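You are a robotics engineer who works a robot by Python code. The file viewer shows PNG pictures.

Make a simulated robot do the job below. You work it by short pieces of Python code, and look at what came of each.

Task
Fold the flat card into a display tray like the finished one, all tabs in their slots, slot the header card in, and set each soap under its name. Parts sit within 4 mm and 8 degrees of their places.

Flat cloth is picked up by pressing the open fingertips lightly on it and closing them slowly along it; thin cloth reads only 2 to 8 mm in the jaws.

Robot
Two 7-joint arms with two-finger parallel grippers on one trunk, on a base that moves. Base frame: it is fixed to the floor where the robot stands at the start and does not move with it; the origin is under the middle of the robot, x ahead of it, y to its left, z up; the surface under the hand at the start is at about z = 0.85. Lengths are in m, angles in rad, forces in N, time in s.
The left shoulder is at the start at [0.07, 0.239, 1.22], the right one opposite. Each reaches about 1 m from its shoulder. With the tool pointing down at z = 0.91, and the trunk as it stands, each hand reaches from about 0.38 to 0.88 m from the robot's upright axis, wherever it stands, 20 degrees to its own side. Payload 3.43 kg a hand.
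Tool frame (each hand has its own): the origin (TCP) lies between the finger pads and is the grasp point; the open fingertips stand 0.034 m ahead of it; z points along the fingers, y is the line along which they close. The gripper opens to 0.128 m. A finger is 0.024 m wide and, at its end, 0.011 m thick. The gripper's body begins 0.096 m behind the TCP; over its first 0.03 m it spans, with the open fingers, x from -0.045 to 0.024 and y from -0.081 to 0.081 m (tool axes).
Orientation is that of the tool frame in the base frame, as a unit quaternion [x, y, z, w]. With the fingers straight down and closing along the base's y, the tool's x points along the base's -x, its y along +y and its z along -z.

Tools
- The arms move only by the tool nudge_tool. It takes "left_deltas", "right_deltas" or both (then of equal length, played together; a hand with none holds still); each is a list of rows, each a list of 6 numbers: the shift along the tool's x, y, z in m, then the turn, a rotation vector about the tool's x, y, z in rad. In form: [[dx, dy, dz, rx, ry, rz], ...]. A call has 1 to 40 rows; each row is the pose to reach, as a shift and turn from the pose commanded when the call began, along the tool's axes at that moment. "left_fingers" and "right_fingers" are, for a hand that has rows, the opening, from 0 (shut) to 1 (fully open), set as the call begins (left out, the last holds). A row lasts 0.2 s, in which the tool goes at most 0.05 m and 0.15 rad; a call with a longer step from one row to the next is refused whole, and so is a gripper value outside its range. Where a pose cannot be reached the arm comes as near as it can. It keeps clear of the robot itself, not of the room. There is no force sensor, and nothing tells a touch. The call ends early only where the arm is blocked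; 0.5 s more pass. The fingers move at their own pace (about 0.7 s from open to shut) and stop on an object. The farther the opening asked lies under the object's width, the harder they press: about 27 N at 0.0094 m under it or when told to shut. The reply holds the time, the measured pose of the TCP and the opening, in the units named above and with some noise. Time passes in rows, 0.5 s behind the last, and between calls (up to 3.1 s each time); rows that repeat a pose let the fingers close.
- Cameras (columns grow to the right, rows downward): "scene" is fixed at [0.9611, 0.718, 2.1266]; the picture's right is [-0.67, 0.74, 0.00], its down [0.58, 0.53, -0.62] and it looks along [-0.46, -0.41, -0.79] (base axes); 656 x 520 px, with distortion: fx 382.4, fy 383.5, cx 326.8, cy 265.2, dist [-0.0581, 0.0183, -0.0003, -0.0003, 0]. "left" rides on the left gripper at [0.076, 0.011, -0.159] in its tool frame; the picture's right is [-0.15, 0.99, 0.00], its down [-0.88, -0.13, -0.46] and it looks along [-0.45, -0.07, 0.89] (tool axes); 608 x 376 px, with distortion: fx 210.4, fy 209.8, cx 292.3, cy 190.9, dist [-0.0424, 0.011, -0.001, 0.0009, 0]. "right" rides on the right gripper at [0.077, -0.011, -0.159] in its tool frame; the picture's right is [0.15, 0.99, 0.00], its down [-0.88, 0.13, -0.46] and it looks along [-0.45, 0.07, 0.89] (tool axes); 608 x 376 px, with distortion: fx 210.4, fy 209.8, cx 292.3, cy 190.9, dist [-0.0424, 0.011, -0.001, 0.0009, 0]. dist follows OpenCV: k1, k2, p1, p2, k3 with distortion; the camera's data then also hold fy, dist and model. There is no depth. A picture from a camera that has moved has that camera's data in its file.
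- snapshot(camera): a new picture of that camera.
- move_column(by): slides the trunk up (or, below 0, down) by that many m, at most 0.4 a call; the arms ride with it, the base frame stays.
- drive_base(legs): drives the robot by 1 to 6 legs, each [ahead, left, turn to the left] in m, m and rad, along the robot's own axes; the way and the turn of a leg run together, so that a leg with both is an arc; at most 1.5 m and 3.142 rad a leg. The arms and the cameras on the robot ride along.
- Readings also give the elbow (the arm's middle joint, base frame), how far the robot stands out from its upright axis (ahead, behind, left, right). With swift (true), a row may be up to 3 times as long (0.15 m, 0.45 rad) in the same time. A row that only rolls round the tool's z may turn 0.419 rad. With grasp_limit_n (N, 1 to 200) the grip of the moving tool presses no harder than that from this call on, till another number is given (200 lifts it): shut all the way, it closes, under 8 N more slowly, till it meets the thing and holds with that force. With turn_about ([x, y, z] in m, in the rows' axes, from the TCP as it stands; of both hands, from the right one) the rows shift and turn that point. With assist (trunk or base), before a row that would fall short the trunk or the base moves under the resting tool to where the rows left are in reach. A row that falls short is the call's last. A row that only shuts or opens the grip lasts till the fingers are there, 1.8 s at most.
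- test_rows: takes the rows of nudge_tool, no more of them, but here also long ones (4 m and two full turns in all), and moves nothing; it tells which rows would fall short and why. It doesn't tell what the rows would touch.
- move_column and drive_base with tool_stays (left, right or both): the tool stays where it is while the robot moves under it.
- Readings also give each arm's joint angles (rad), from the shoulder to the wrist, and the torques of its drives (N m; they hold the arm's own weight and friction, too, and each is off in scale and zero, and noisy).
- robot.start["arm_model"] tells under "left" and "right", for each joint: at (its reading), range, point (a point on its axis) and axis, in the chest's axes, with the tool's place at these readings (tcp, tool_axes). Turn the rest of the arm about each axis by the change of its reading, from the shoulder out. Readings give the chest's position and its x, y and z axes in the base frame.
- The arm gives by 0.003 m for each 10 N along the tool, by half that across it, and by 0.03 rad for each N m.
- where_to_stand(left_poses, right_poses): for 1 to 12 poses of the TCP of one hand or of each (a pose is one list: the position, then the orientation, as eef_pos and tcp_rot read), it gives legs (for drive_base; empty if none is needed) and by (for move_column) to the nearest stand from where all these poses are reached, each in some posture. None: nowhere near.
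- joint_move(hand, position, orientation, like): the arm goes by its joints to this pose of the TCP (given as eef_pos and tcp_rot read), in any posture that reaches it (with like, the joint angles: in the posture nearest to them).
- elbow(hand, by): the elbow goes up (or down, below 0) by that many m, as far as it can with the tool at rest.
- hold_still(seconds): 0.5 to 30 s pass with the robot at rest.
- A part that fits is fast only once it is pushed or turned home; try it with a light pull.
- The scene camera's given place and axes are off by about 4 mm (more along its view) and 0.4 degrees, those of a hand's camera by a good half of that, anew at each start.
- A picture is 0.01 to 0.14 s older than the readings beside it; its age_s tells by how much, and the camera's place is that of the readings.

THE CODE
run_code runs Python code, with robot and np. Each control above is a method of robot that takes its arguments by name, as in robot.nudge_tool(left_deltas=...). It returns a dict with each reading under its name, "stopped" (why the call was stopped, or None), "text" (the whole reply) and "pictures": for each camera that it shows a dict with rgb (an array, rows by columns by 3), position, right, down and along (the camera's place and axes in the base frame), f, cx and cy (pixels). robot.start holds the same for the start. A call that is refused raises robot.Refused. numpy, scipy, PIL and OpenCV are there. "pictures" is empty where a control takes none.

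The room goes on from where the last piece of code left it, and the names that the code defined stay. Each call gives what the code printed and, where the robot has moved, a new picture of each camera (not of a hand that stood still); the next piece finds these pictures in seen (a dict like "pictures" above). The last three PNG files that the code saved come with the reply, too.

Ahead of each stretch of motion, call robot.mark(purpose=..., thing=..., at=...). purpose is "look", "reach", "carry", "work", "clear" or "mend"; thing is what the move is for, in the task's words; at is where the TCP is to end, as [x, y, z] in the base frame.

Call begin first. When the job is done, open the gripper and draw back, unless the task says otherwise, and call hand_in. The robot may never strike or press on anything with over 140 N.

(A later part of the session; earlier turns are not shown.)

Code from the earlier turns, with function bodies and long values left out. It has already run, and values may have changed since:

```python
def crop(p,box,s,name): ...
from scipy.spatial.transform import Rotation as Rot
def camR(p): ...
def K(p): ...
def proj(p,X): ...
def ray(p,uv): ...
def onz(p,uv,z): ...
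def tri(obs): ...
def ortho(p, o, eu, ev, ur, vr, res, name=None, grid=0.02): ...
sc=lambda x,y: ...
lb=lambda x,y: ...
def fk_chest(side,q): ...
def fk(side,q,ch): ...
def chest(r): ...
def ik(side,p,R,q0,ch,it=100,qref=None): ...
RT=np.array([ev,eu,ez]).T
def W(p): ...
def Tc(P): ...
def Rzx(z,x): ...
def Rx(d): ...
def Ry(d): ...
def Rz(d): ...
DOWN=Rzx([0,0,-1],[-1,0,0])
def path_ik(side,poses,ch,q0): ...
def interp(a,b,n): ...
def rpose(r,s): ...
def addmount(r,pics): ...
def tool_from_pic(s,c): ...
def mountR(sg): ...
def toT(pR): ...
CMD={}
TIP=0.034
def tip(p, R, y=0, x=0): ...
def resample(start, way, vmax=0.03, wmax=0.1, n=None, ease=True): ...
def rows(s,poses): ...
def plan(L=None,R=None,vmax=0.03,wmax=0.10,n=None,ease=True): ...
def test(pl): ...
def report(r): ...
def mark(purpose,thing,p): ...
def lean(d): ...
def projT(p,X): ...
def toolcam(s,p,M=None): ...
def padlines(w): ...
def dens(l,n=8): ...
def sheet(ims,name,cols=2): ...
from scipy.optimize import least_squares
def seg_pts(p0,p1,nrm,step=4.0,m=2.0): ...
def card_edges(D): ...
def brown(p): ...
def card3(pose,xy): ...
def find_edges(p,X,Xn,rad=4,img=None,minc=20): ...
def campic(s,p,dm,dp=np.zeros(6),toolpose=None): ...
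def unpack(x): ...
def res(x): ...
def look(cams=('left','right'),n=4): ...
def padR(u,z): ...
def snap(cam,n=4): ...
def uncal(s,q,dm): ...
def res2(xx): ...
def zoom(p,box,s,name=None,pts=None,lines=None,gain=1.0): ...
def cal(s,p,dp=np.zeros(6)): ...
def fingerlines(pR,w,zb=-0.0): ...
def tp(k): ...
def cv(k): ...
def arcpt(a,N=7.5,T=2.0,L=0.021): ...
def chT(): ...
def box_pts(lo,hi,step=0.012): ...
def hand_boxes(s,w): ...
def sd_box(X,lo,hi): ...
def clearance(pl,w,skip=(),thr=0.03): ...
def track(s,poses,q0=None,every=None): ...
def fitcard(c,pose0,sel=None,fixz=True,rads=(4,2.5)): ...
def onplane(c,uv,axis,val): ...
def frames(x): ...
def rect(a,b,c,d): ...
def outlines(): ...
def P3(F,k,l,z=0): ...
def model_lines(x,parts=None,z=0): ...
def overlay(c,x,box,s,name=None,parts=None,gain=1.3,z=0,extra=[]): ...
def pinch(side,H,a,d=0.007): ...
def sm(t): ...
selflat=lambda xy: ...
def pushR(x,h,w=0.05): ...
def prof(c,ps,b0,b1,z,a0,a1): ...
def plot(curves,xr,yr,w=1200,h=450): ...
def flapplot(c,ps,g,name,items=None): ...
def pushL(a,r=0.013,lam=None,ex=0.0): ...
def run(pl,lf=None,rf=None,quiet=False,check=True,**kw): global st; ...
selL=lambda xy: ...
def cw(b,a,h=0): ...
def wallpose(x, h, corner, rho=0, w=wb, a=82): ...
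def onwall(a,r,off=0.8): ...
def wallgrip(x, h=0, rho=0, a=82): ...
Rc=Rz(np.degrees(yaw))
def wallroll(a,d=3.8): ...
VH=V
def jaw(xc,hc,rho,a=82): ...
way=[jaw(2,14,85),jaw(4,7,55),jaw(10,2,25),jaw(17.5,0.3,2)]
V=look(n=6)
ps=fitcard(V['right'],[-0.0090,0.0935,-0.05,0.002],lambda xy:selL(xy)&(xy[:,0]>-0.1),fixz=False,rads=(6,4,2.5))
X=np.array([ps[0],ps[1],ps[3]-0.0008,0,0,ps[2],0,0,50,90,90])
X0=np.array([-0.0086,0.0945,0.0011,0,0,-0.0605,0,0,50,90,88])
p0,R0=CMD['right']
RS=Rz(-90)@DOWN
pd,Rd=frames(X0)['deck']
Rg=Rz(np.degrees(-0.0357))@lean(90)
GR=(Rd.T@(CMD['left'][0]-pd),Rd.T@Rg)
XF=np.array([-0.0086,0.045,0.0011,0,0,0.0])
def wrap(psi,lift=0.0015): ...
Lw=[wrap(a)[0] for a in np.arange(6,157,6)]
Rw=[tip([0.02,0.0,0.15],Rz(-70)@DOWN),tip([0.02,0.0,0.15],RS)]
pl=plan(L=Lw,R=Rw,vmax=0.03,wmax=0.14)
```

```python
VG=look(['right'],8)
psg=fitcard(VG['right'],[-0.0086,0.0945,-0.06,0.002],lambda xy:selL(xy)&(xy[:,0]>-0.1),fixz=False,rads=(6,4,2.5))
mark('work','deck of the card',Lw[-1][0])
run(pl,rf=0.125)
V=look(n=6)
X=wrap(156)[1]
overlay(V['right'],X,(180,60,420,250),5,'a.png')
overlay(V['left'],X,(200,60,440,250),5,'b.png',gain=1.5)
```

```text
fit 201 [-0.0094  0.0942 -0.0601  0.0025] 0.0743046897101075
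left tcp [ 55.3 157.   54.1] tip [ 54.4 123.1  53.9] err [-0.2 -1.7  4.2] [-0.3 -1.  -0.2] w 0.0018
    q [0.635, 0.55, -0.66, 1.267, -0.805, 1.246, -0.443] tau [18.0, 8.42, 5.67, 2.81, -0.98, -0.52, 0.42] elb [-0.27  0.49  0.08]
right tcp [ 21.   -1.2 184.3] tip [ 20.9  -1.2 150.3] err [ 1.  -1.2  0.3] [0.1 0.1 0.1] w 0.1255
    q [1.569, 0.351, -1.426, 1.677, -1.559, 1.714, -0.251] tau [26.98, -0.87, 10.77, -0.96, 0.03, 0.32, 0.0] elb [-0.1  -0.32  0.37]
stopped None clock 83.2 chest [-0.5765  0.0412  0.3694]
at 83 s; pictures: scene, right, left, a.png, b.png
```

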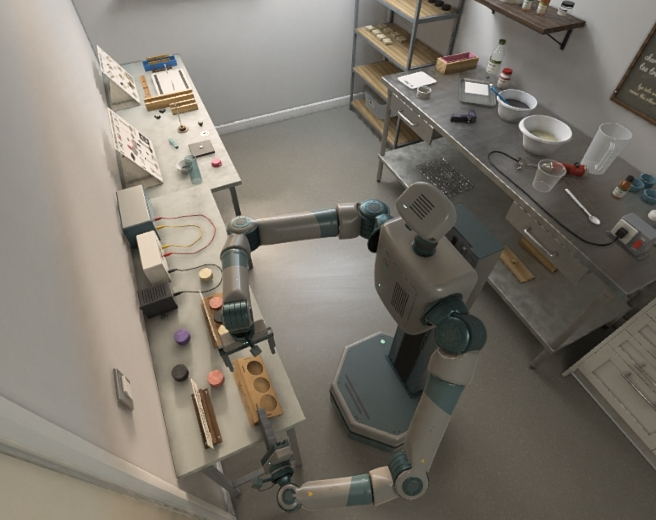

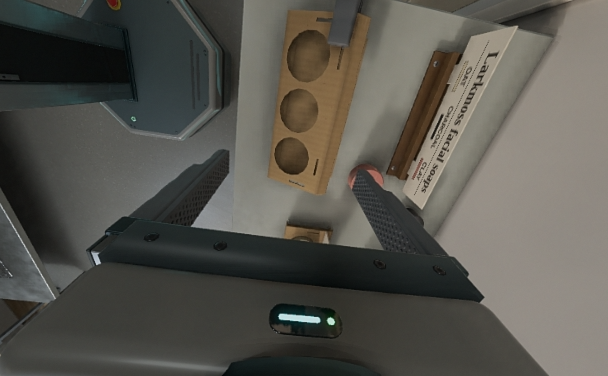

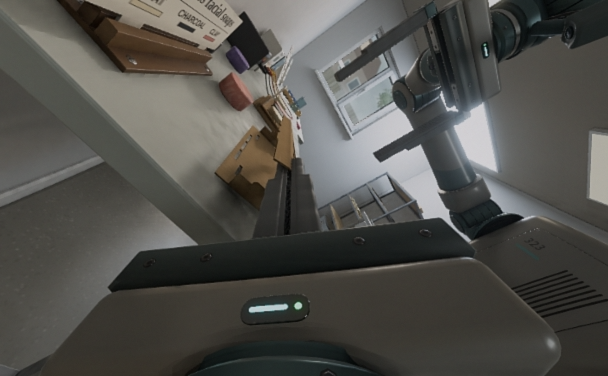

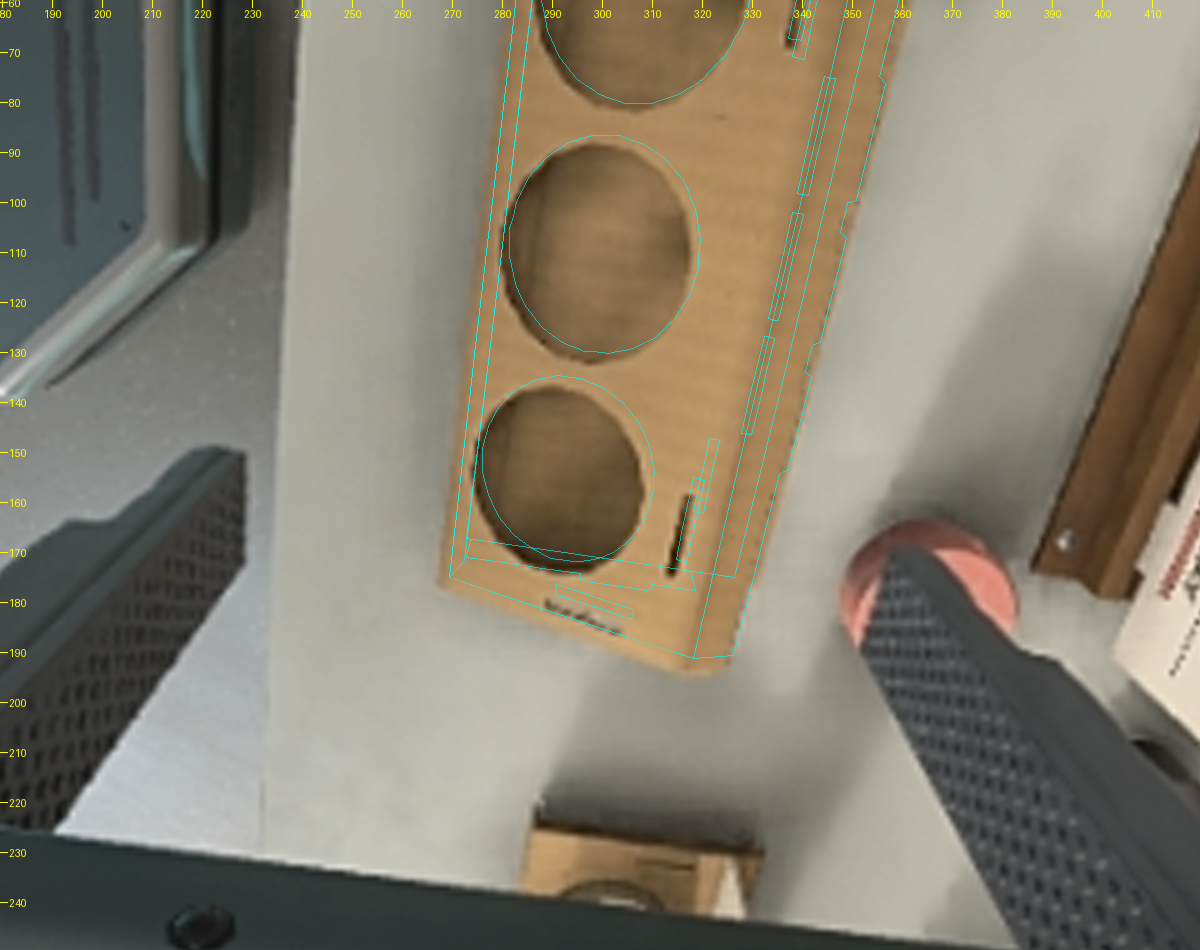

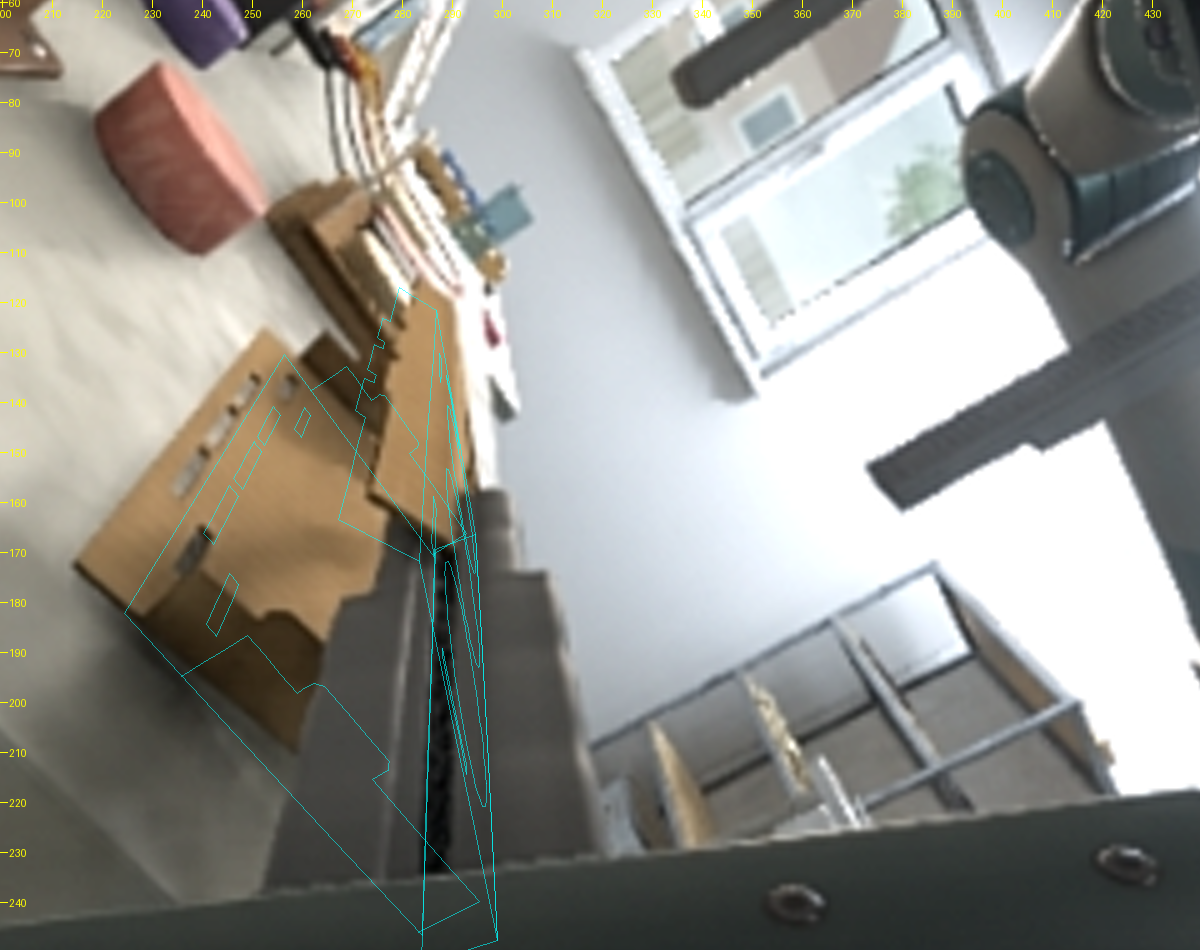

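```python
V=look(n=10)
sheet([zoom(V['left'],(205,110,305,220),10,gain=1.6)],'a.png',1)
zoom(V['right'],(255,0,385,205),5.5,'b.png',gain=1.3)
Vs=snap('scene',8); zoom(Vs,(220,340,300,440),10,'c.png')
print(V['left']['tool'][0],CMD['left'][0])
```

```text
[0.0566 0.1586 0.0555] [0.0555 0.1587 0.0499]
at 83 s; pictures: a.png, b.png, c.png
```

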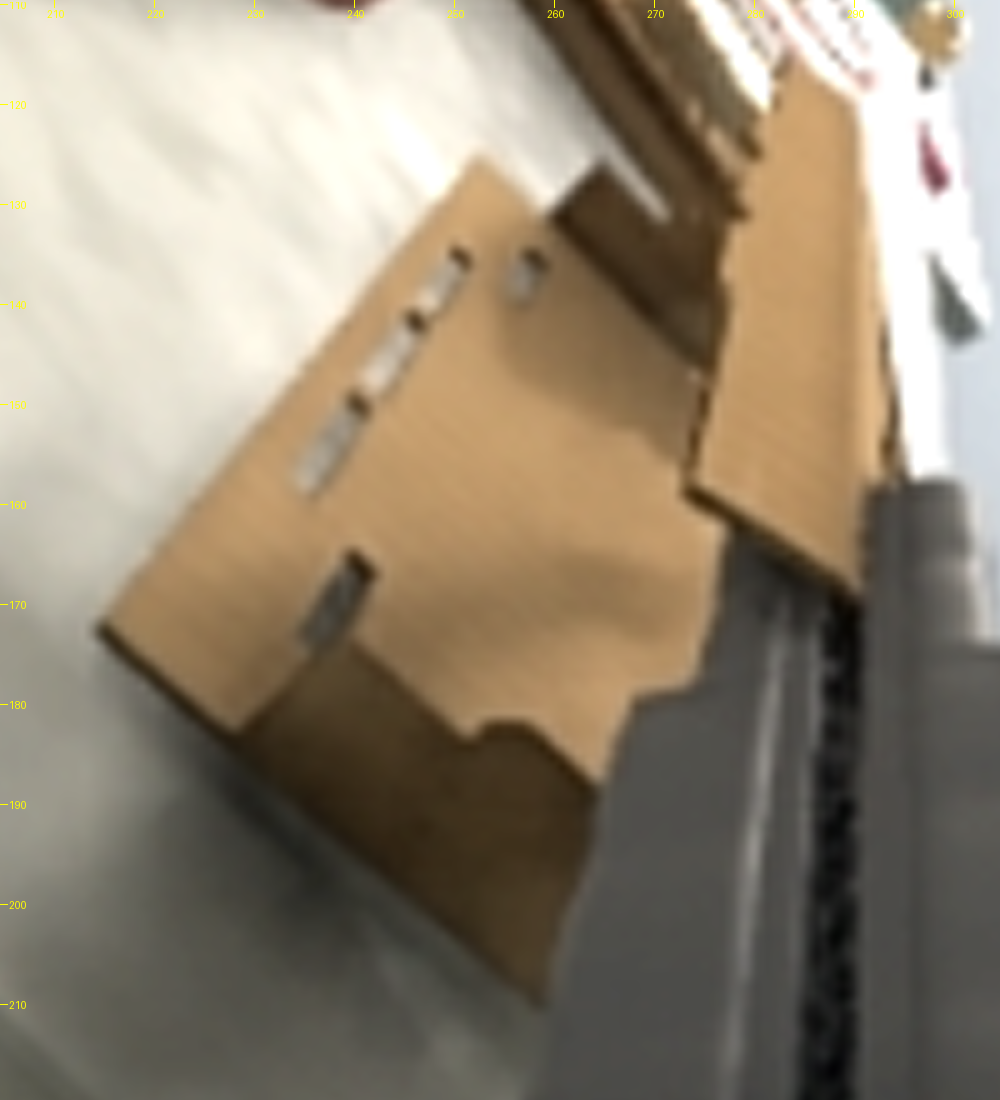

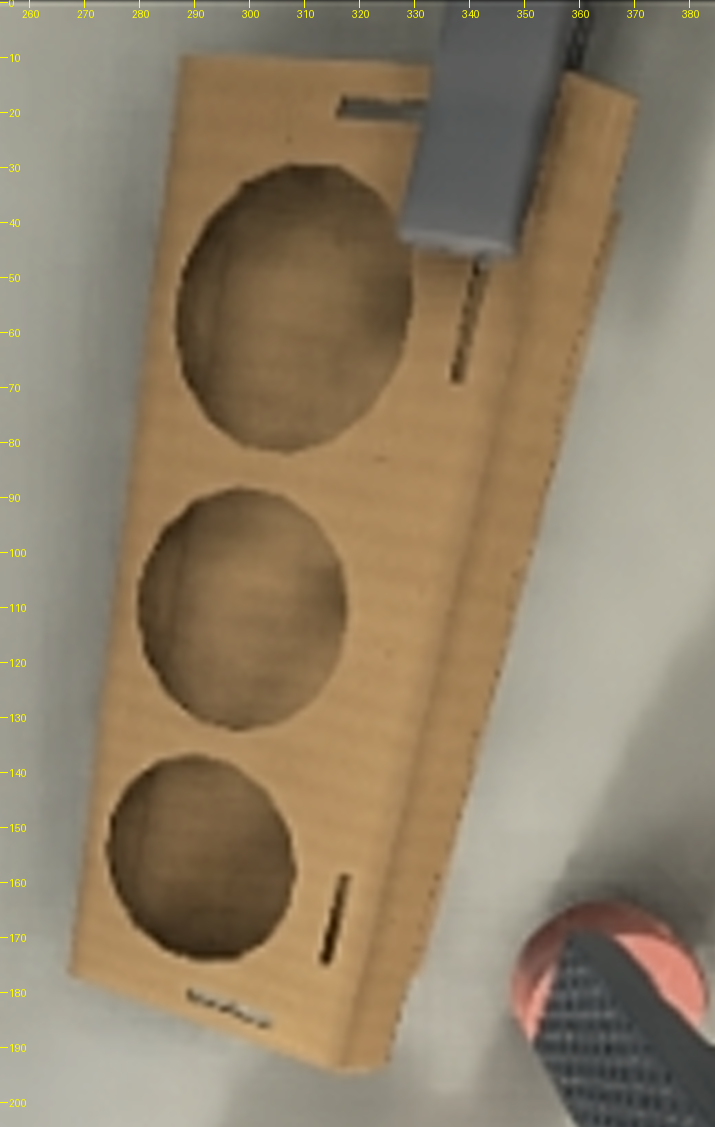

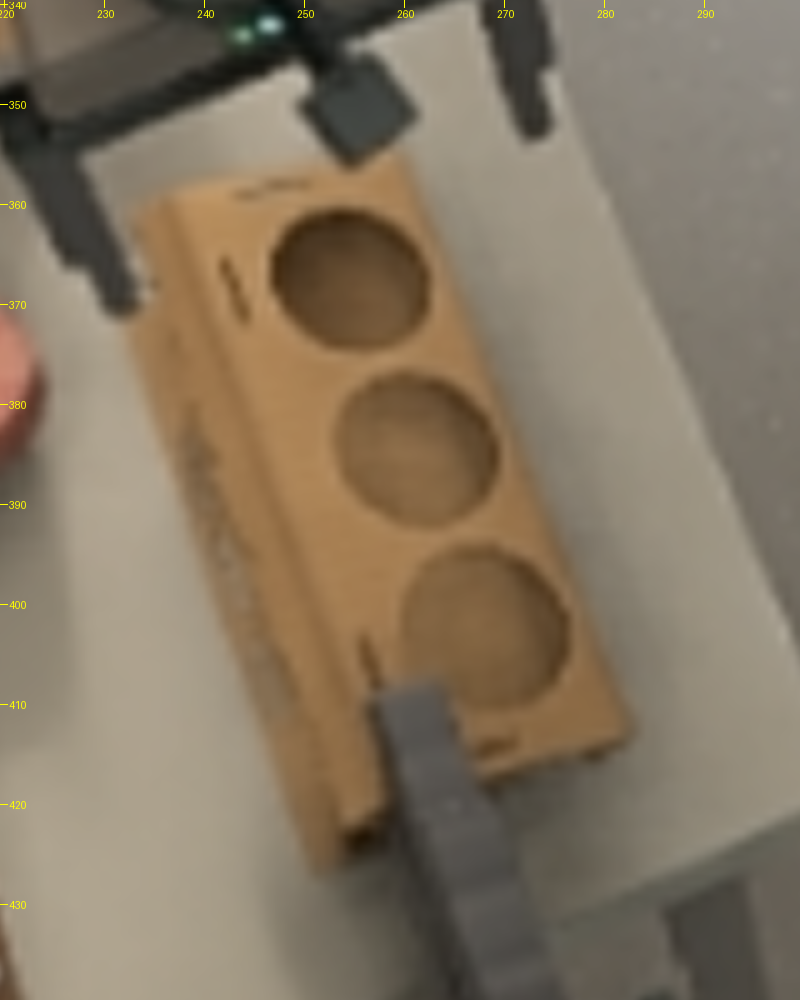

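```python
def shiftcam(c,d):
    q=dict(c); q['position']=c['position']+RT@d[:3]; M=camR(c)@Rot.from_rotvec(RT@d[3:]).as_matrix().T; q['right'],q['down'],q['along']=M; return q
def fitpts(x0,cams,obs,prior,verbose=True):
    # obs: (cam index, part, (b,a), z, uv); x angles in degrees; prior: sigma per parameter
    x0=np.array(x0,float); prior=np.array(prior,float)
    def f(z):
        x=z[:11]; F=frames(x); cs=[shiftcam(c,z[11+6*i:17+6*i]) for i,c in enumerate(cams)]
        r=[(projT(cs[i],P3(F,k,[q],zz))[0]-uv)/0.5 for i,k,q,zz,uv in obs]
        return np.r_[np.concatenate(r),(x-x0)/prior,z[11:]/np.tile([0.0008]*3+[0.002]*3,len(cams))]
    o=least_squares(f,np.r_[x0,np.zeros(6*len(cams))],x_scale='jac',loss='soft_l1',f_scale=1.5)
    sd=np.sqrt(np.diag(np.linalg.inv(o.jac.T@o.jac)))
    if verbose: print('x',o.x[:11],'\nsd',sd[:11],'\nres',(o.fun[:2*len(obs)]*0.5).round(1))
    return o.x[:11],[shiftcam(c,o.x[11+6*i:17+6*i]) for i,c in enumerate(cams)]
obs=[(0,'base',(95.8,104.9),0.8,(214.6,171.6)),(0,'base',(95.8,-104.9),0.8,(252.6,124.8)),(0,'base',(79.8,105.7),0,(227.8,183)),(0,'R',(79.8,-15.9),0,(264.8,125.3)),(0,'L',(79.8,15.9),0,(238.6,173.2)),
(0,'base',(88.1,0),0.8,(243.7,145.3)),(0,'base',(77.9,70),0.8,(238.4,169.7)),(0,'back',(-15.3,113.2),0,(273.2,158.2)),(0,'back',(0,113.2),0,(289.5,169)),(0,'back',(-15.3,-113.2),0,(282.7,115)),
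(1,'deck',(0,113.2),-0.8,(287.5,9.6)),(1,'deck',(0,-113.2),-0.8,(267.2,176.6)),(1,'back',(-15.3,113.2),0,(370.2,17.3)),(1,'back',(-15.3,-113.2),0,(324.8,193)),(1,'deck',(-77.6,-70),-0.8,(315.6,166.6)),(1,'deck',(-39,105.1),-0.8,(316.4,19)),(1,'deck',(-77.6,57),-0.8,(337.7,69)),(1,'deck',(-52.5,-105.1),-0.8,(296.3,183))]
Xc,cs=fitpts([0.003,0.045,0.005,0,0,0,45,110,50,90,88],[V['left'],V['right']],obs,[0.05,0.05,0.05,0.1,0.3,0.1,50,50,20,2,2])
overlay(cs[0],Xc,(205,110,305,220),10,'a.png',gain=1.6); overlay(cs[1],Xc,(255,0,385,205),5.5,'b.png')
print(frames(Xc)['deck'][0],frames(Xc)['back'][0],np.degrees(Xc[3:6]))
```

```text
x [  0.0041   0.0431   0.0175  -0.0026   0.1772  -0.0068   7.3729 136.5905  48.7257  89.0756  87.8977] 
sd [0.0009 0.001  0.002  0.0033 0.0223 0.0024 7.1311 6.1313 2.472  1.9559 1.9926] 
res [-0.   0.  -0.2  0.2 -0.   0.9 -0.   0.2  0.2 -0.4  0.3 -0.6  0.   0.   0.3  0.4 -0.7 -1.   0.3  0.3  0.4 -0.1  0.5  0.4  0.1 -0.1  0.   0.7  0.1 -0.2 -0.4
  0.1 -0.4 -0.   0.1 -0.6]
[-0.0126  0.0433  0.0228] [0.0668 0.0429 0.0613] [-0.1502 10.1516 -0.3897]
at 83 s; pictures: a.png, b.png
```

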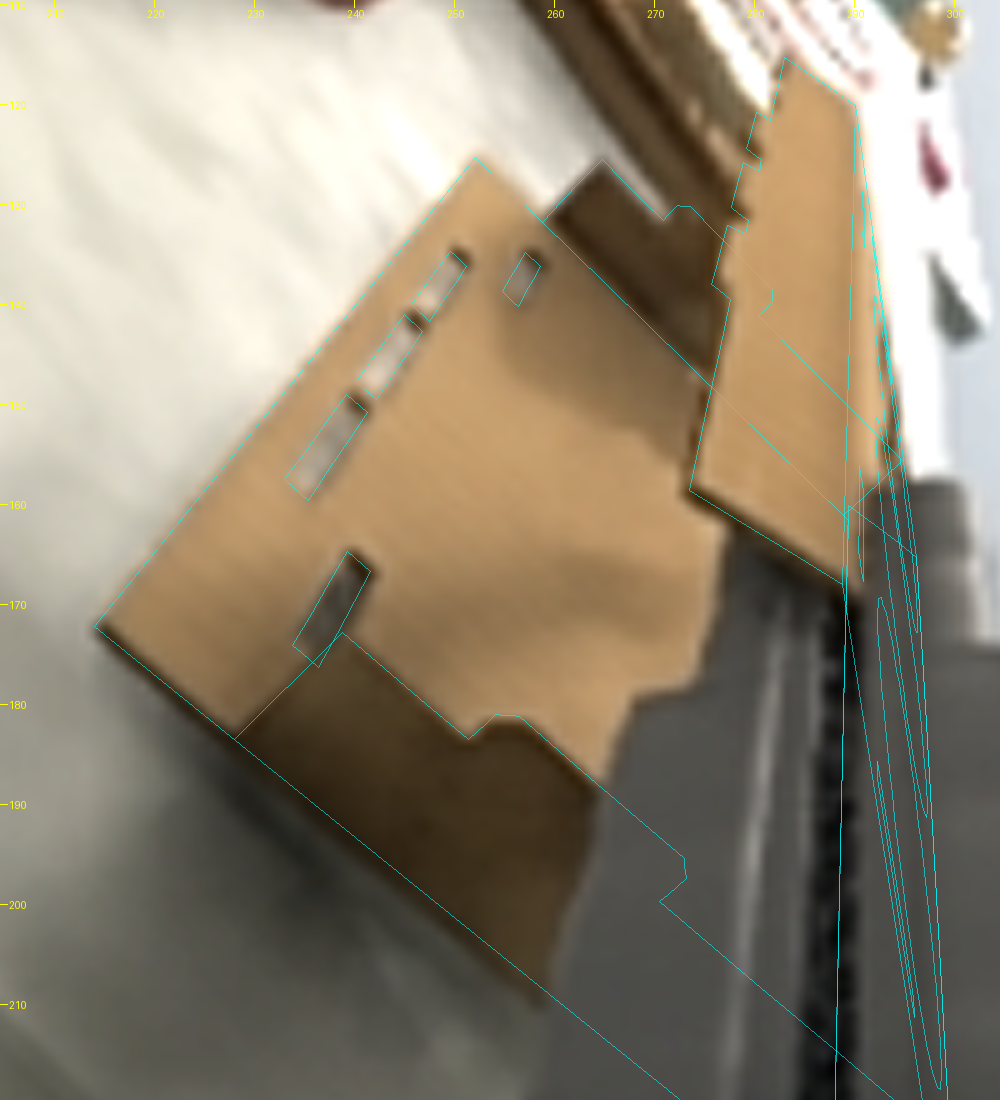

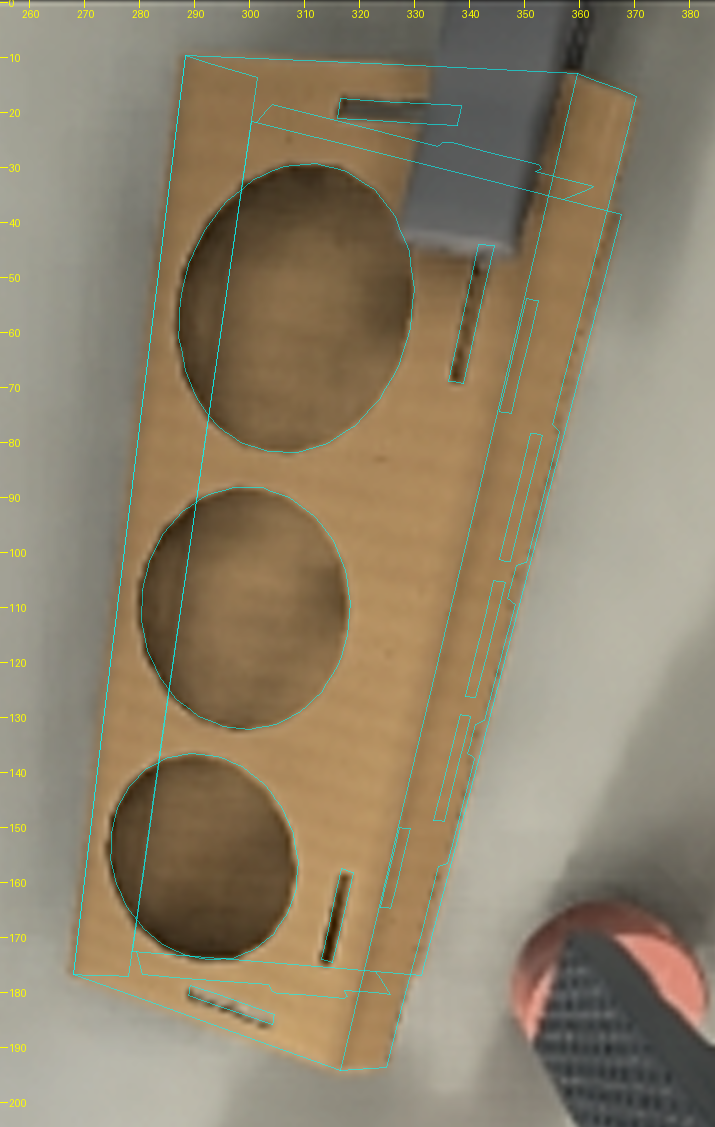

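```python
def panel_pts(x,parts=('deck','back','front','L','R'),step=0.002):
    F=frames(x); out=[]
    for k,ls in outlines().items():
        if k not in parts: continue
        for l in ls:
            P=P3(F,k,l)
            for a,b in zip(P[:-1],P[1:]):
                n=max(2,int(np.linalg.norm(b-a)/step)); out.append(a+(b-a)*np.linspace(0,1,n)[:,None])
    return np.vstack(out)
def card_clear(s,pR,w,x,parts=('deck','back','front','L','R')):
    Xr=(panel_pts(x,parts)-pR[0])@pR[1]
    return {k:round(float(sd_box(Xr,*b).min())*1000-0.8,1) for k,b in hand_boxes(s,w).items() if k[:3] in('tip','fin')}
def state(g,v1=0.0041,z2=0.0186,phi=25.0,u=0.0431):
    z1=max(0.0011,z2-0.0175*np.sin(np.radians(g))); pit=np.arcsin((z1-0.0011)/0.0958)
    t1=g-np.degrees(pit)
    return np.array([v1,u,z1,0,pit,-0.005,t1,180-phi-g,49,89,88])
def holdR(x,press,tilt,b=25,a=65):
    F=frames(x); p=P3(F,'base',[(b,a)],0.8)[0]
    return tip(p+[0,0,-0.0007-press+0.011*np.sin(np.radians(abs(tilt)))],Ry(-tilt)@RS)
for x,tl in [(Xc,9)]+[(state(g),t) for g,t in[(20,9),(35,8),(50,6),(70,3),(91,0)]]+[(state(91,phi=0),0)]:
    print(x[6:8].round(0),card_clear('right',holdR(x,0,tl),0.0,x))
print((Ry(-9)@RS)[:,2])
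Rt=holdR(Xc,-0.002,9); Ra=(Rt[0]-Rt[1][:,2]*0.07,Rt[1])
pl=plan(R=[Ra,Rt],vmax=0.02,wmax=0.1); print(len(pl['right']))
for p in pl['right']: print(min(card_clear('right',p,0,Xc).values()),end=' ')
clearance(pl,{'left':0.002,'right':0.0},thr=0.02)
```

```text
[  7. 137.] {'tip1': 6.1, 'fin1': 5.1, 'tip-1': 12.2, 'fin-1': 15.0}
[ 13. 135.] {'tip1': 6.4, 'fin1': 6.8, 'tip-1': 12.6, 'fin-1': 16.1}
[ 31. 120.] {'tip1': 8.0, 'fin1': 4.4, 'tip-1': 12.5, 'fin-1': 15.3}
[ 48. 105.] {'tip1': 9.8, 'fin1': 3.4, 'tip-1': 10.9, 'fin-1': 15.2}
[69. 85.] {'tip1': 12.1, 'fin1': 5.9, 'tip-1': 7.6, 'fin-1': 14.8}
[91. 64.] {'tip1': 12.0, 'fin1': 8.9, 'tip-1': 3.5, 'fin-1': 14.2}
[91. 89.] {'tip1': 10.9, 'fin1': 22.2, 'tip-1': 2.6, 'fin-1': 19.8}
[ 0.1564  0.     -0.9877]
14
93.1 88.9 82.0 74.5 67.3 60.4 52.1 44.3 32.9 16.3 5.9 5.9 5.9 5.9   clear ('hands', 'fin', '') 3.3 row 13
  clear ('hands', 'tip', '') 6.9 row 13
  clear ('right', 'tip', 'table') 14.7 row 13
at 83 s; pictures: none, as the robot has not moved
```

```python
def holdR(x,press,tilt,b=26.5,a=63.5):
    F=frames(x); p=P3(F,'base',[(b,a)],0.8)[0]
    return tip(p+[0,0,-0.0007-press+0.011*np.sin(np.radians(abs(tilt)))],Ry(-tilt)@RS)
Rt=holdR(Xc,-0.002,10); Ra=(Rt[0]-Rt[1][:,2]*0.07,Rt[1])
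print(card_clear('right',Rt,0,Xc))
pl=plan(R=[Ra,Rt],vmax=0.02,wmax=0.1)
mark('mend','base of the card (to hold it down)',Rt[0])
run(pl,rf=0.0)
V=look(n=6)
overlay(V['right'],Xc,(220,70,380,240),6,'a.png'); overlay(V['left'],Xc,(205,110,325,220),9,'b.png',gain=1.6,extra=fingerlines(CMD['right'],0))
```

```text
{'tip1': 4.2, 'fin1': 6.7, 'tip-1': 11.7, 'fin-1': 14.6}
left tcp [ 54.9 157.5  51.7] tip [ 54.  123.5  51.5] err [-0.6 -1.2  1.8] [-0.2 -0.6 -0.2] w 0.0018
    q [0.634, 0.552, -0.661, 1.267, -0.806, 1.244, -0.438] tau [20.56, 7.73, 6.85, 5.27, 0.14, -0.22, 0.14] elb [-0.27  0.49  0.08]
right tcp [ 23.6 107.3  50.1] tip [ 29.4 107.1  16.6] err [-1.2  0.8 -0. ] [-0.3  0.3  0.1] w 0.0
    q [1.415, 0.136, -1.592, 1.604, -1.901, 1.52, -0.094] tau [27.0, -1.47, 10.65, 0.75, -0.23, 0.08, -0.07] elb [-0.09 -0.23  0.3 ]
stopped None clock 86.5 chest [-0.576   0.0428  0.3691]
at 86 s; pictures: scene, right, a.png, b.png
```

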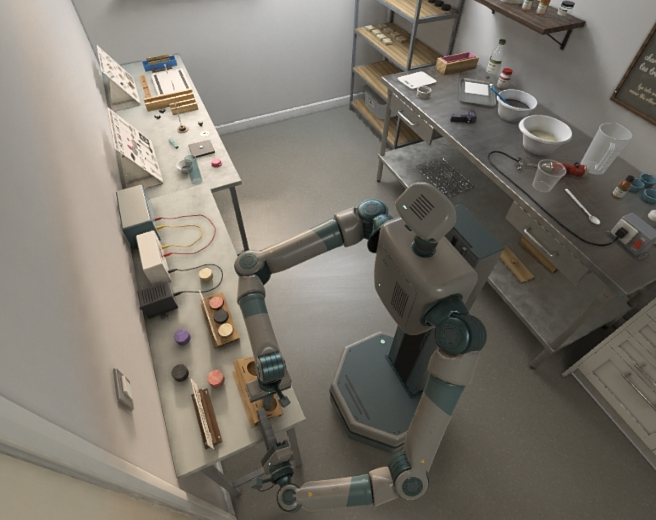

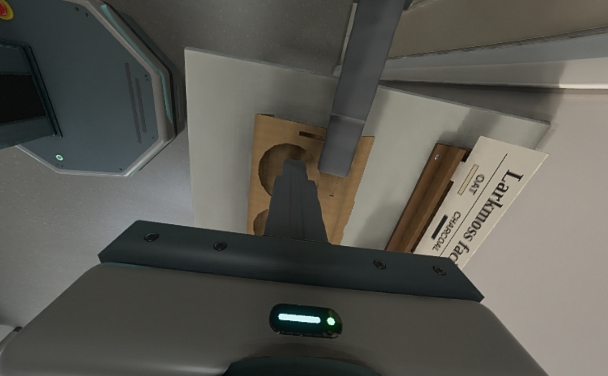

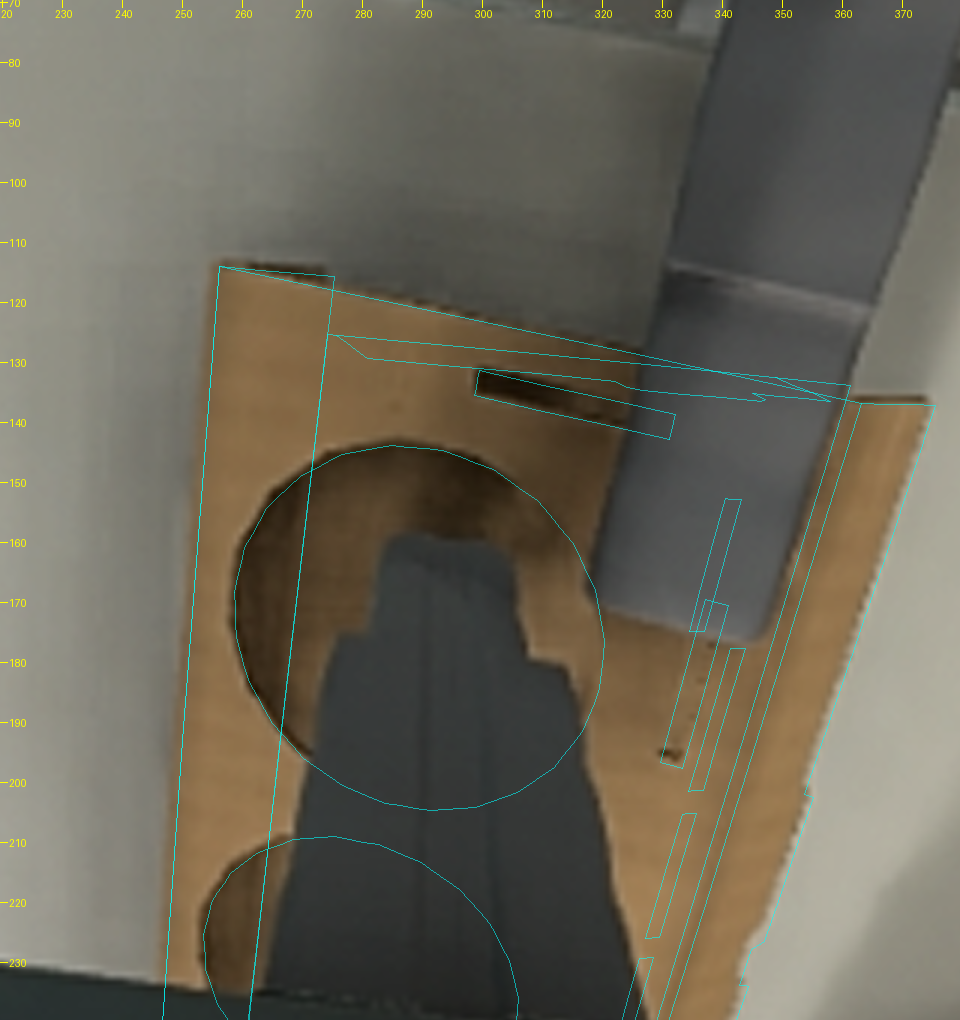

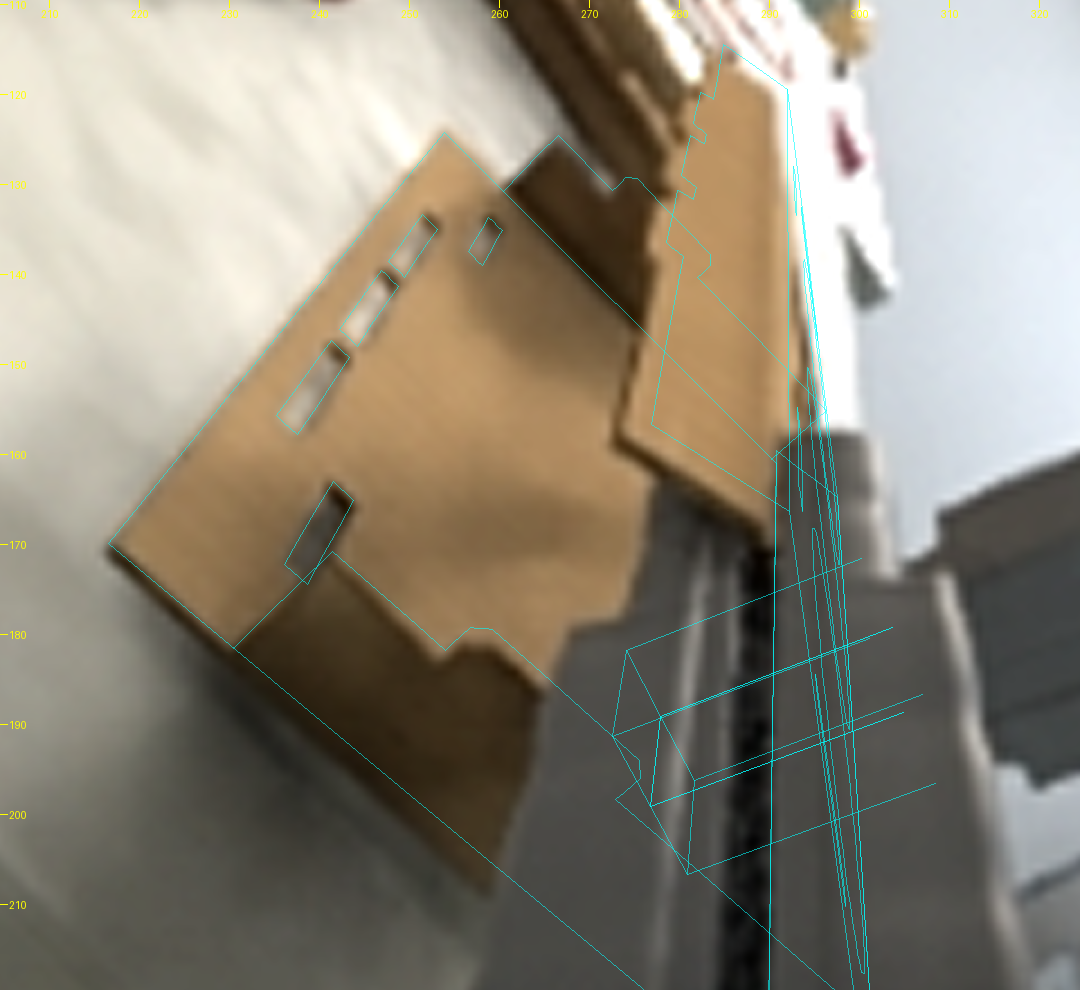

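```python
L0=CMD['left']
PL=[];PR=[]
for g,tl,pr in [(18,10,0.003),(24,9.5,0.006),(33,9,0.007),(43,8,0.007),(54,6.5,0.0075),(65,5,0.008),(76,3,0.008),(85,1.5,0.008),(91,0,0.008)]:
    x=state(g); dv=0.0041-0.0175*np.cos(np.radians(g))+0.0122+0.005*(g-18)/73
    PL.append((L0[0]+[dv,0,-0.001*(g-18)/73],L0[1])); PR.append(holdR(x,pr,tl))
PL.append(PL[-1]);PR.append(PR[-1])
pl={'left':PL[:-1],'right':PR[:-1]}
mark('work','front wall of the card',PL[-1][0])
run(pl)
V=look(n=8)
X=state(88)
overlay(V['right'],X,(220,70,380,240),6,'a.png'); overlay(V['left'],X,(205,110,325,235),9,'b.png',gain=1.6)
```

```text
left tcp [ 74.1 157.4  48.4] tip [ 72.8 123.5  48. ] err [-3.  -1.3 -0.5] [ 0.1 -0.2 -0.9] w 0.0018
    q [0.684, 0.515, -0.674, 1.161, -0.808, 1.299, -0.459] tau [29.54, 6.89, 12.23, 6.14, 2.27, -2.0, -0.02] elb [-0.24  0.47  0.09]
right tcp [ 32.8 107.1  36.2] tip [ 33.1 107.    2.2] err [1.9 0.6 9. ] [-0.1 -0.5 -0. ] w 0.0
    q [1.386, 0.105, -1.56, 1.426, -1.763, 1.534, -0.251] tau [17.74, -2.41, 4.89, 2.01, 1.3, 0.67, -0.03] elb [-0.09 -0.21  0.29]
stopped None clock 88.7 chest [-0.5765  0.0428  0.3692]
at 89 s; pictures: scene, right, left, a.png, b.png
```

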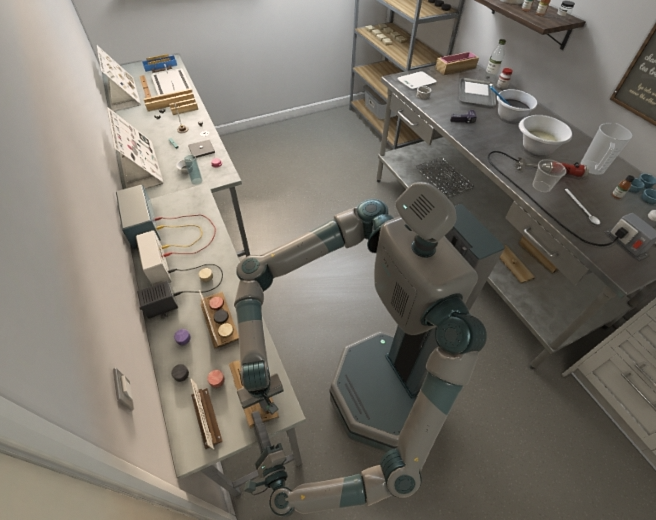

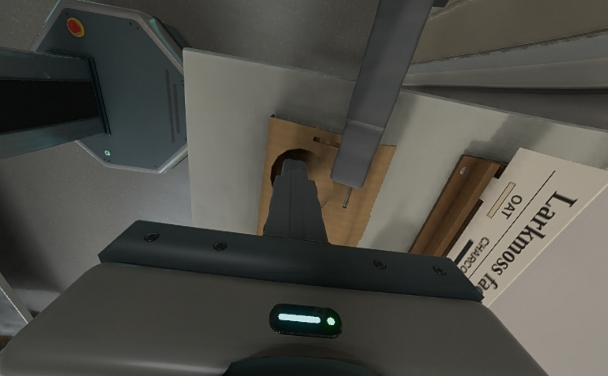

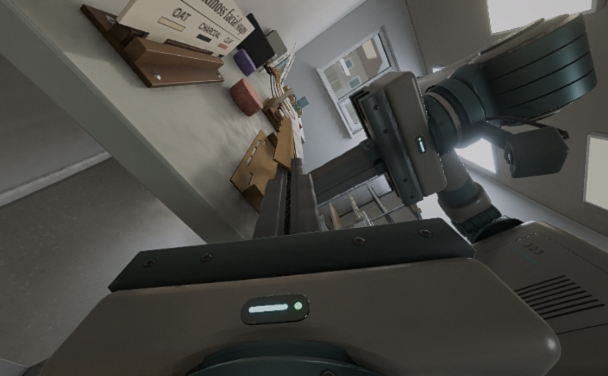

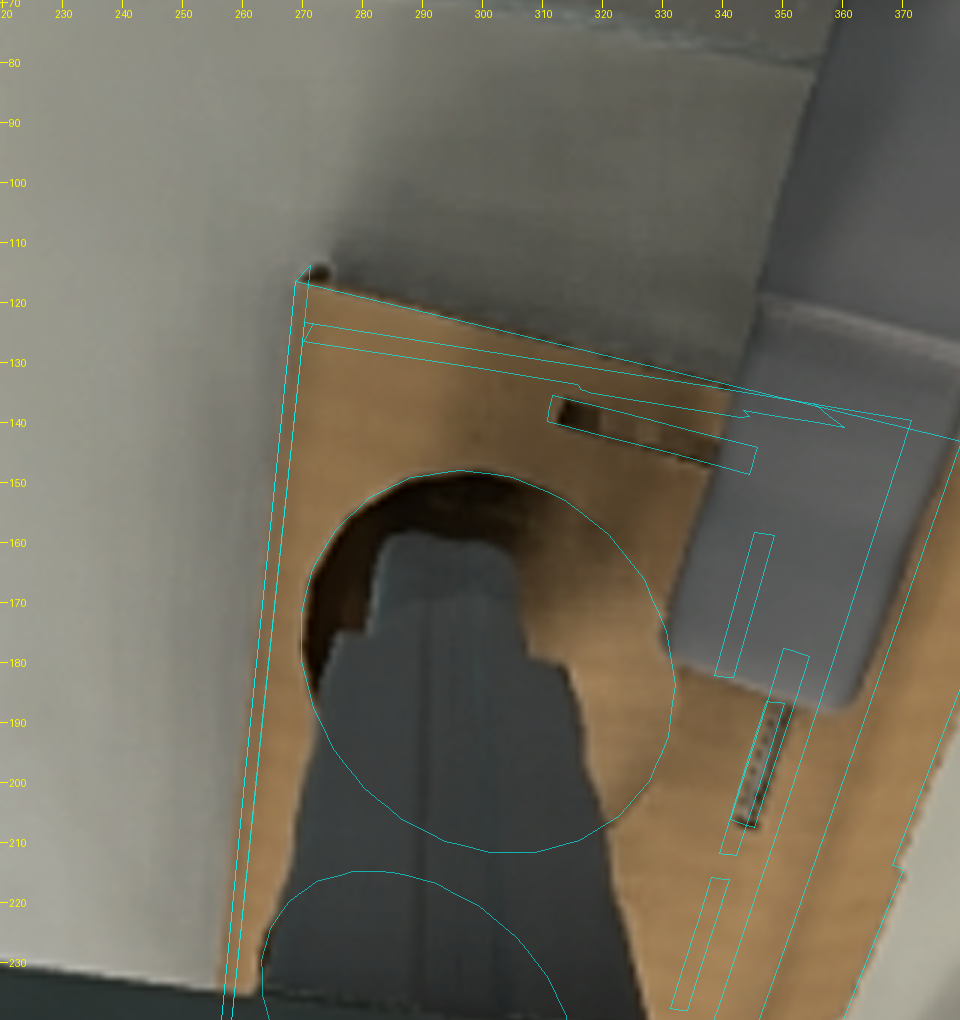

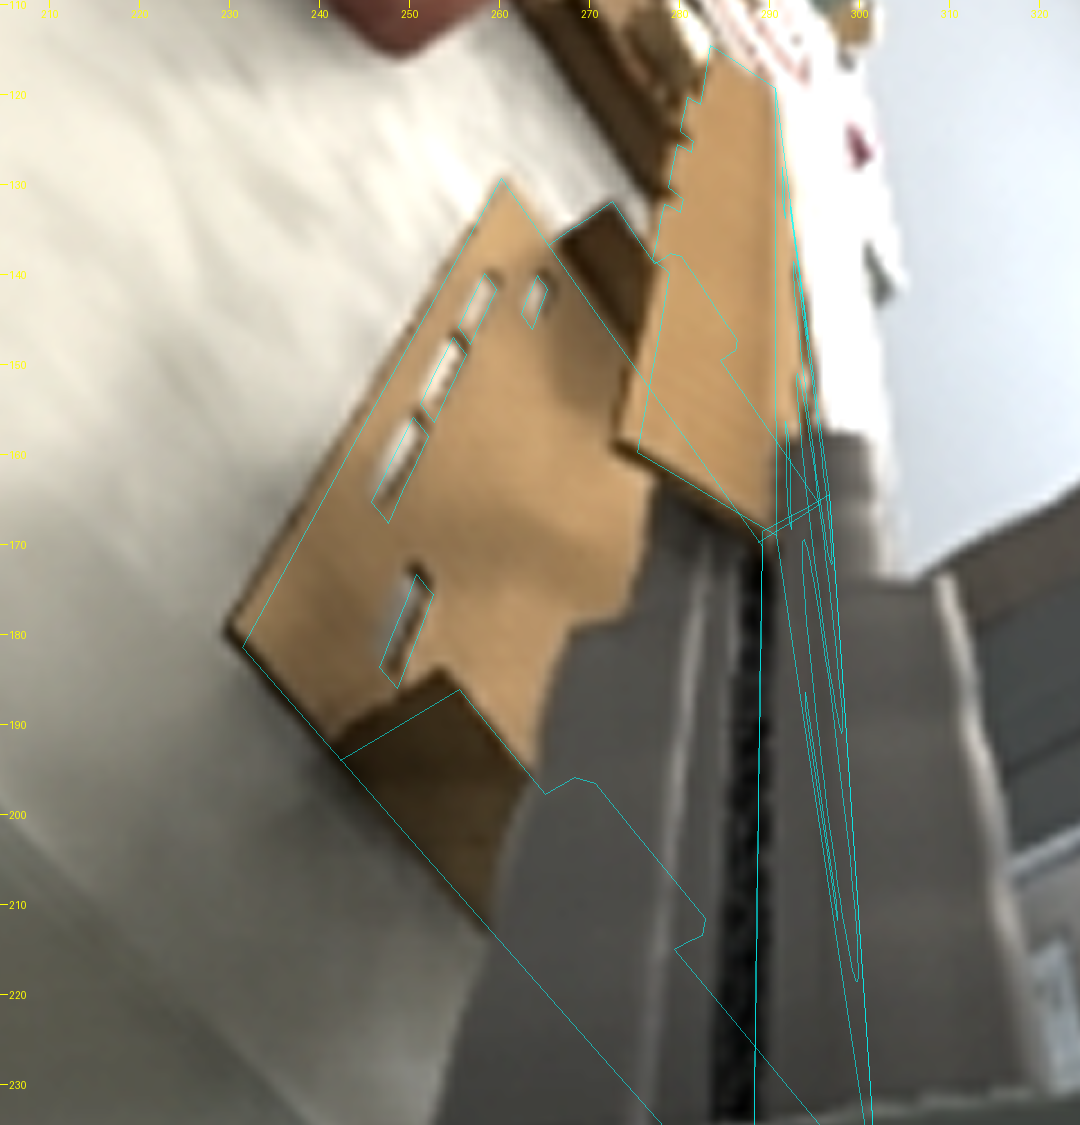

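```python
obs=[(0,'base',(95.8,104.9),0.8,(230.2,179.4)),(0,'base',(95.8,-104.9),0.8,(260.6,129.2)),(0,'base',(79.8,105.7),0,(241,192)),(0,'R',(79.8,-15.9),0,(272.6,131.8)),(0,'L',(79.8,15.9),0,(253.6,183.7)),
(0,'base',(88.1,0),0.8,(253.6,151)),(0,'base',(77.9,70),0.8,(249.5,178.3)),(0,'back',(-15.3,113.2),0,(273.0,158.4)),(0,'back',(0,113.2),0,(289.7,169.3)),(0,'back',(-15.3,-113.2),0,(282.7,115)),
(1,'deck',(0,113.2),-0.8,(268.8,116.3)),(1,'front',(0,113.2),0,(273.3,114.2)),(1,'deck',(-39,105.1),-0.8,(312.5,138.2)),(1,'deck',(-77.6,57),-0.8,(343.5,207.3)),(1,'back',(-15.3,113.2),0,(397.5,146.5))]
Xc,cs=fitpts(state(88),[V['left'],V['right']],obs[:-1],[0.05,0.05,0.0003,0.002,0.005,0.1,50,50,20,2,2])
pd,Rd=frames(Xc)['deck']; tl=V['left']['tool']
print('deck',pd,'finger tip in deck frame',Rd.T@(tl[0]+tl[1][:,2]*TIP-pd), 'tool z in deck',Rd.T@tl[1][:,2])
overlay(cs[1],Xc,(250,100,410,230),7,'a.png',extra=fingerlines(tl,0.0018))
```

```text
x [ 0.0052  0.0434  0.0011  0.0003  0.0019 -0.0142 83.5736 72.1747 46.7154 89.7313 87.9083] 
sd [0.0008 0.0009 0.0003 0.0018 0.0047 0.0029 1.593  1.8602 3.1796 1.949  1.9887] 
res [ 0.3 -0.2 -0.2 -0.1 -0.3  0.7 -0.2  0.1  0.5  0.6  0.1 -0.4 -0.2 -0.5  0.4  0.3 -1.2 -0.9  0.5  0.1  0.3  0.2  0.3 -0.1 -0.6 -0.2  0.   0. ]
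deck [0.0033 0.0434 0.0185] finger tip in deck frame [-0.075   0.0819 -0.0001] tool z in deck [ 0.0251 -0.9997 -0.0004]
at 89 s; pictures: a.png
```

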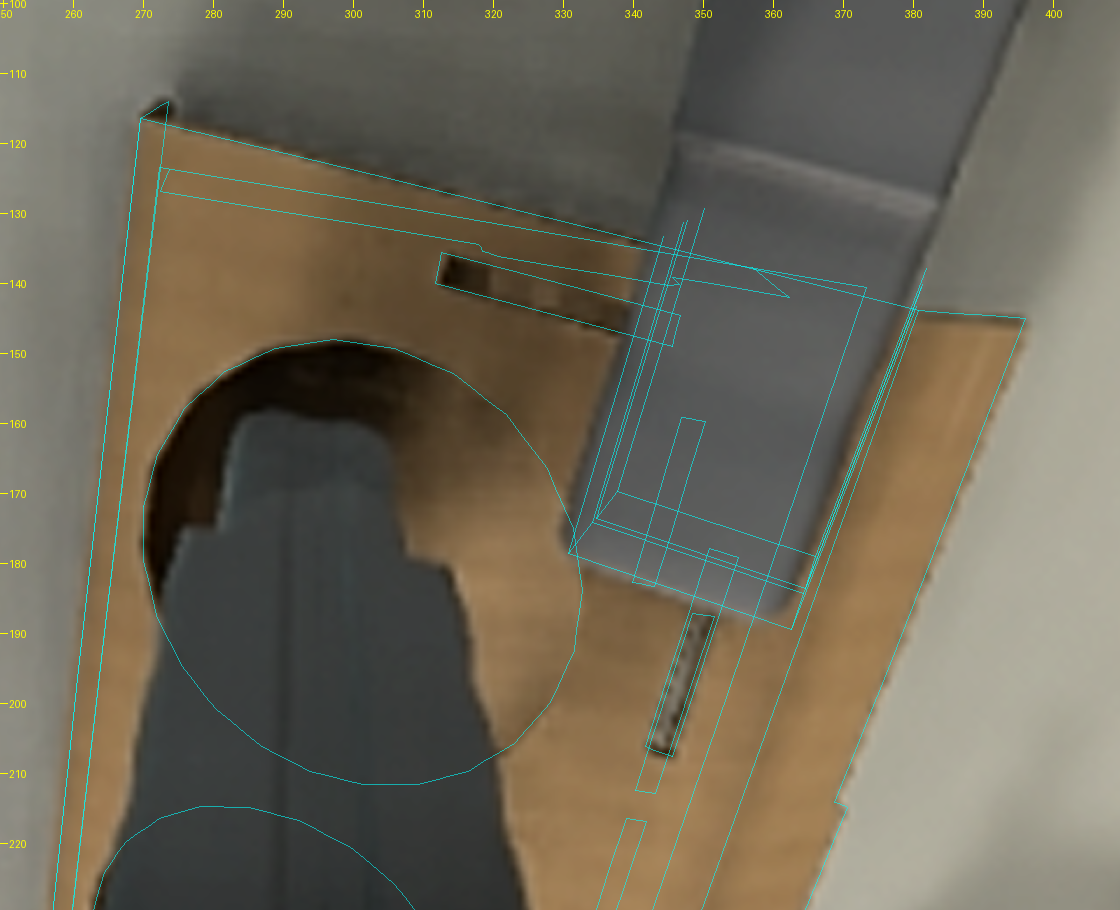

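```python
RL=Rz(-0.5)@Ry(156)@lean(90)
tgt=tip([0.0620,0.0434+0.1077-0.0006,0.0450],RL)
print(CMD['left'][0]+CMD['left'][1][:,2]*TIP)
pl=plan(L=[(CMD['left'][0]+[-0.008,0.002,-0.001],CMD['left'][1]),tgt],vmax=0.009)
mark('reach','edge of the deck',tgt[0])
run(pl,lf=0.007)
V=look(n=8)
X=Xc.copy(); X[6]=70; X[7]=85
overlay(V['right'],X,(250,90,410,230),7,'a.png',extra=fingerlines(V['left']['tool'],0.007)); overlay(V['left'],X,(215,110,335,235),9,'b.png',gain=1.6)
```

```text
[0.0763 0.1248 0.0485]
left tcp [ 61.3 184.5  45.6] tip [ 60.9 150.5  45.7] err [-1.  -0.   0.6] [-0.2 -0.1 -0.1] w 0.0073
    q [0.632, 0.565, -0.644, 1.21, -0.782, 1.29, -0.468] tau [24.21, 6.95, 8.23, 6.0, 1.27, -0.18, -0.1] elb [-0.27  0.49  0.09]
right tcp [ 32.4 107.2  36.2] tip [ 32.7 107.2   2.2] err [1.5 0.8 9. ] [-0.1 -0.5 -0. ] w 0.0
    q [1.386, 0.105, -1.56, 1.426, -1.763, 1.534, -0.25] tau [19.02, -2.04, 5.13, 1.76, 0.9, 0.41, -0.01] elb [-0.09 -0.21  0.29]
stopped None clock 90.4 chest [-0.5764  0.0429  0.3692]
at 90 s; pictures: scene, left, a.png, b.png
```

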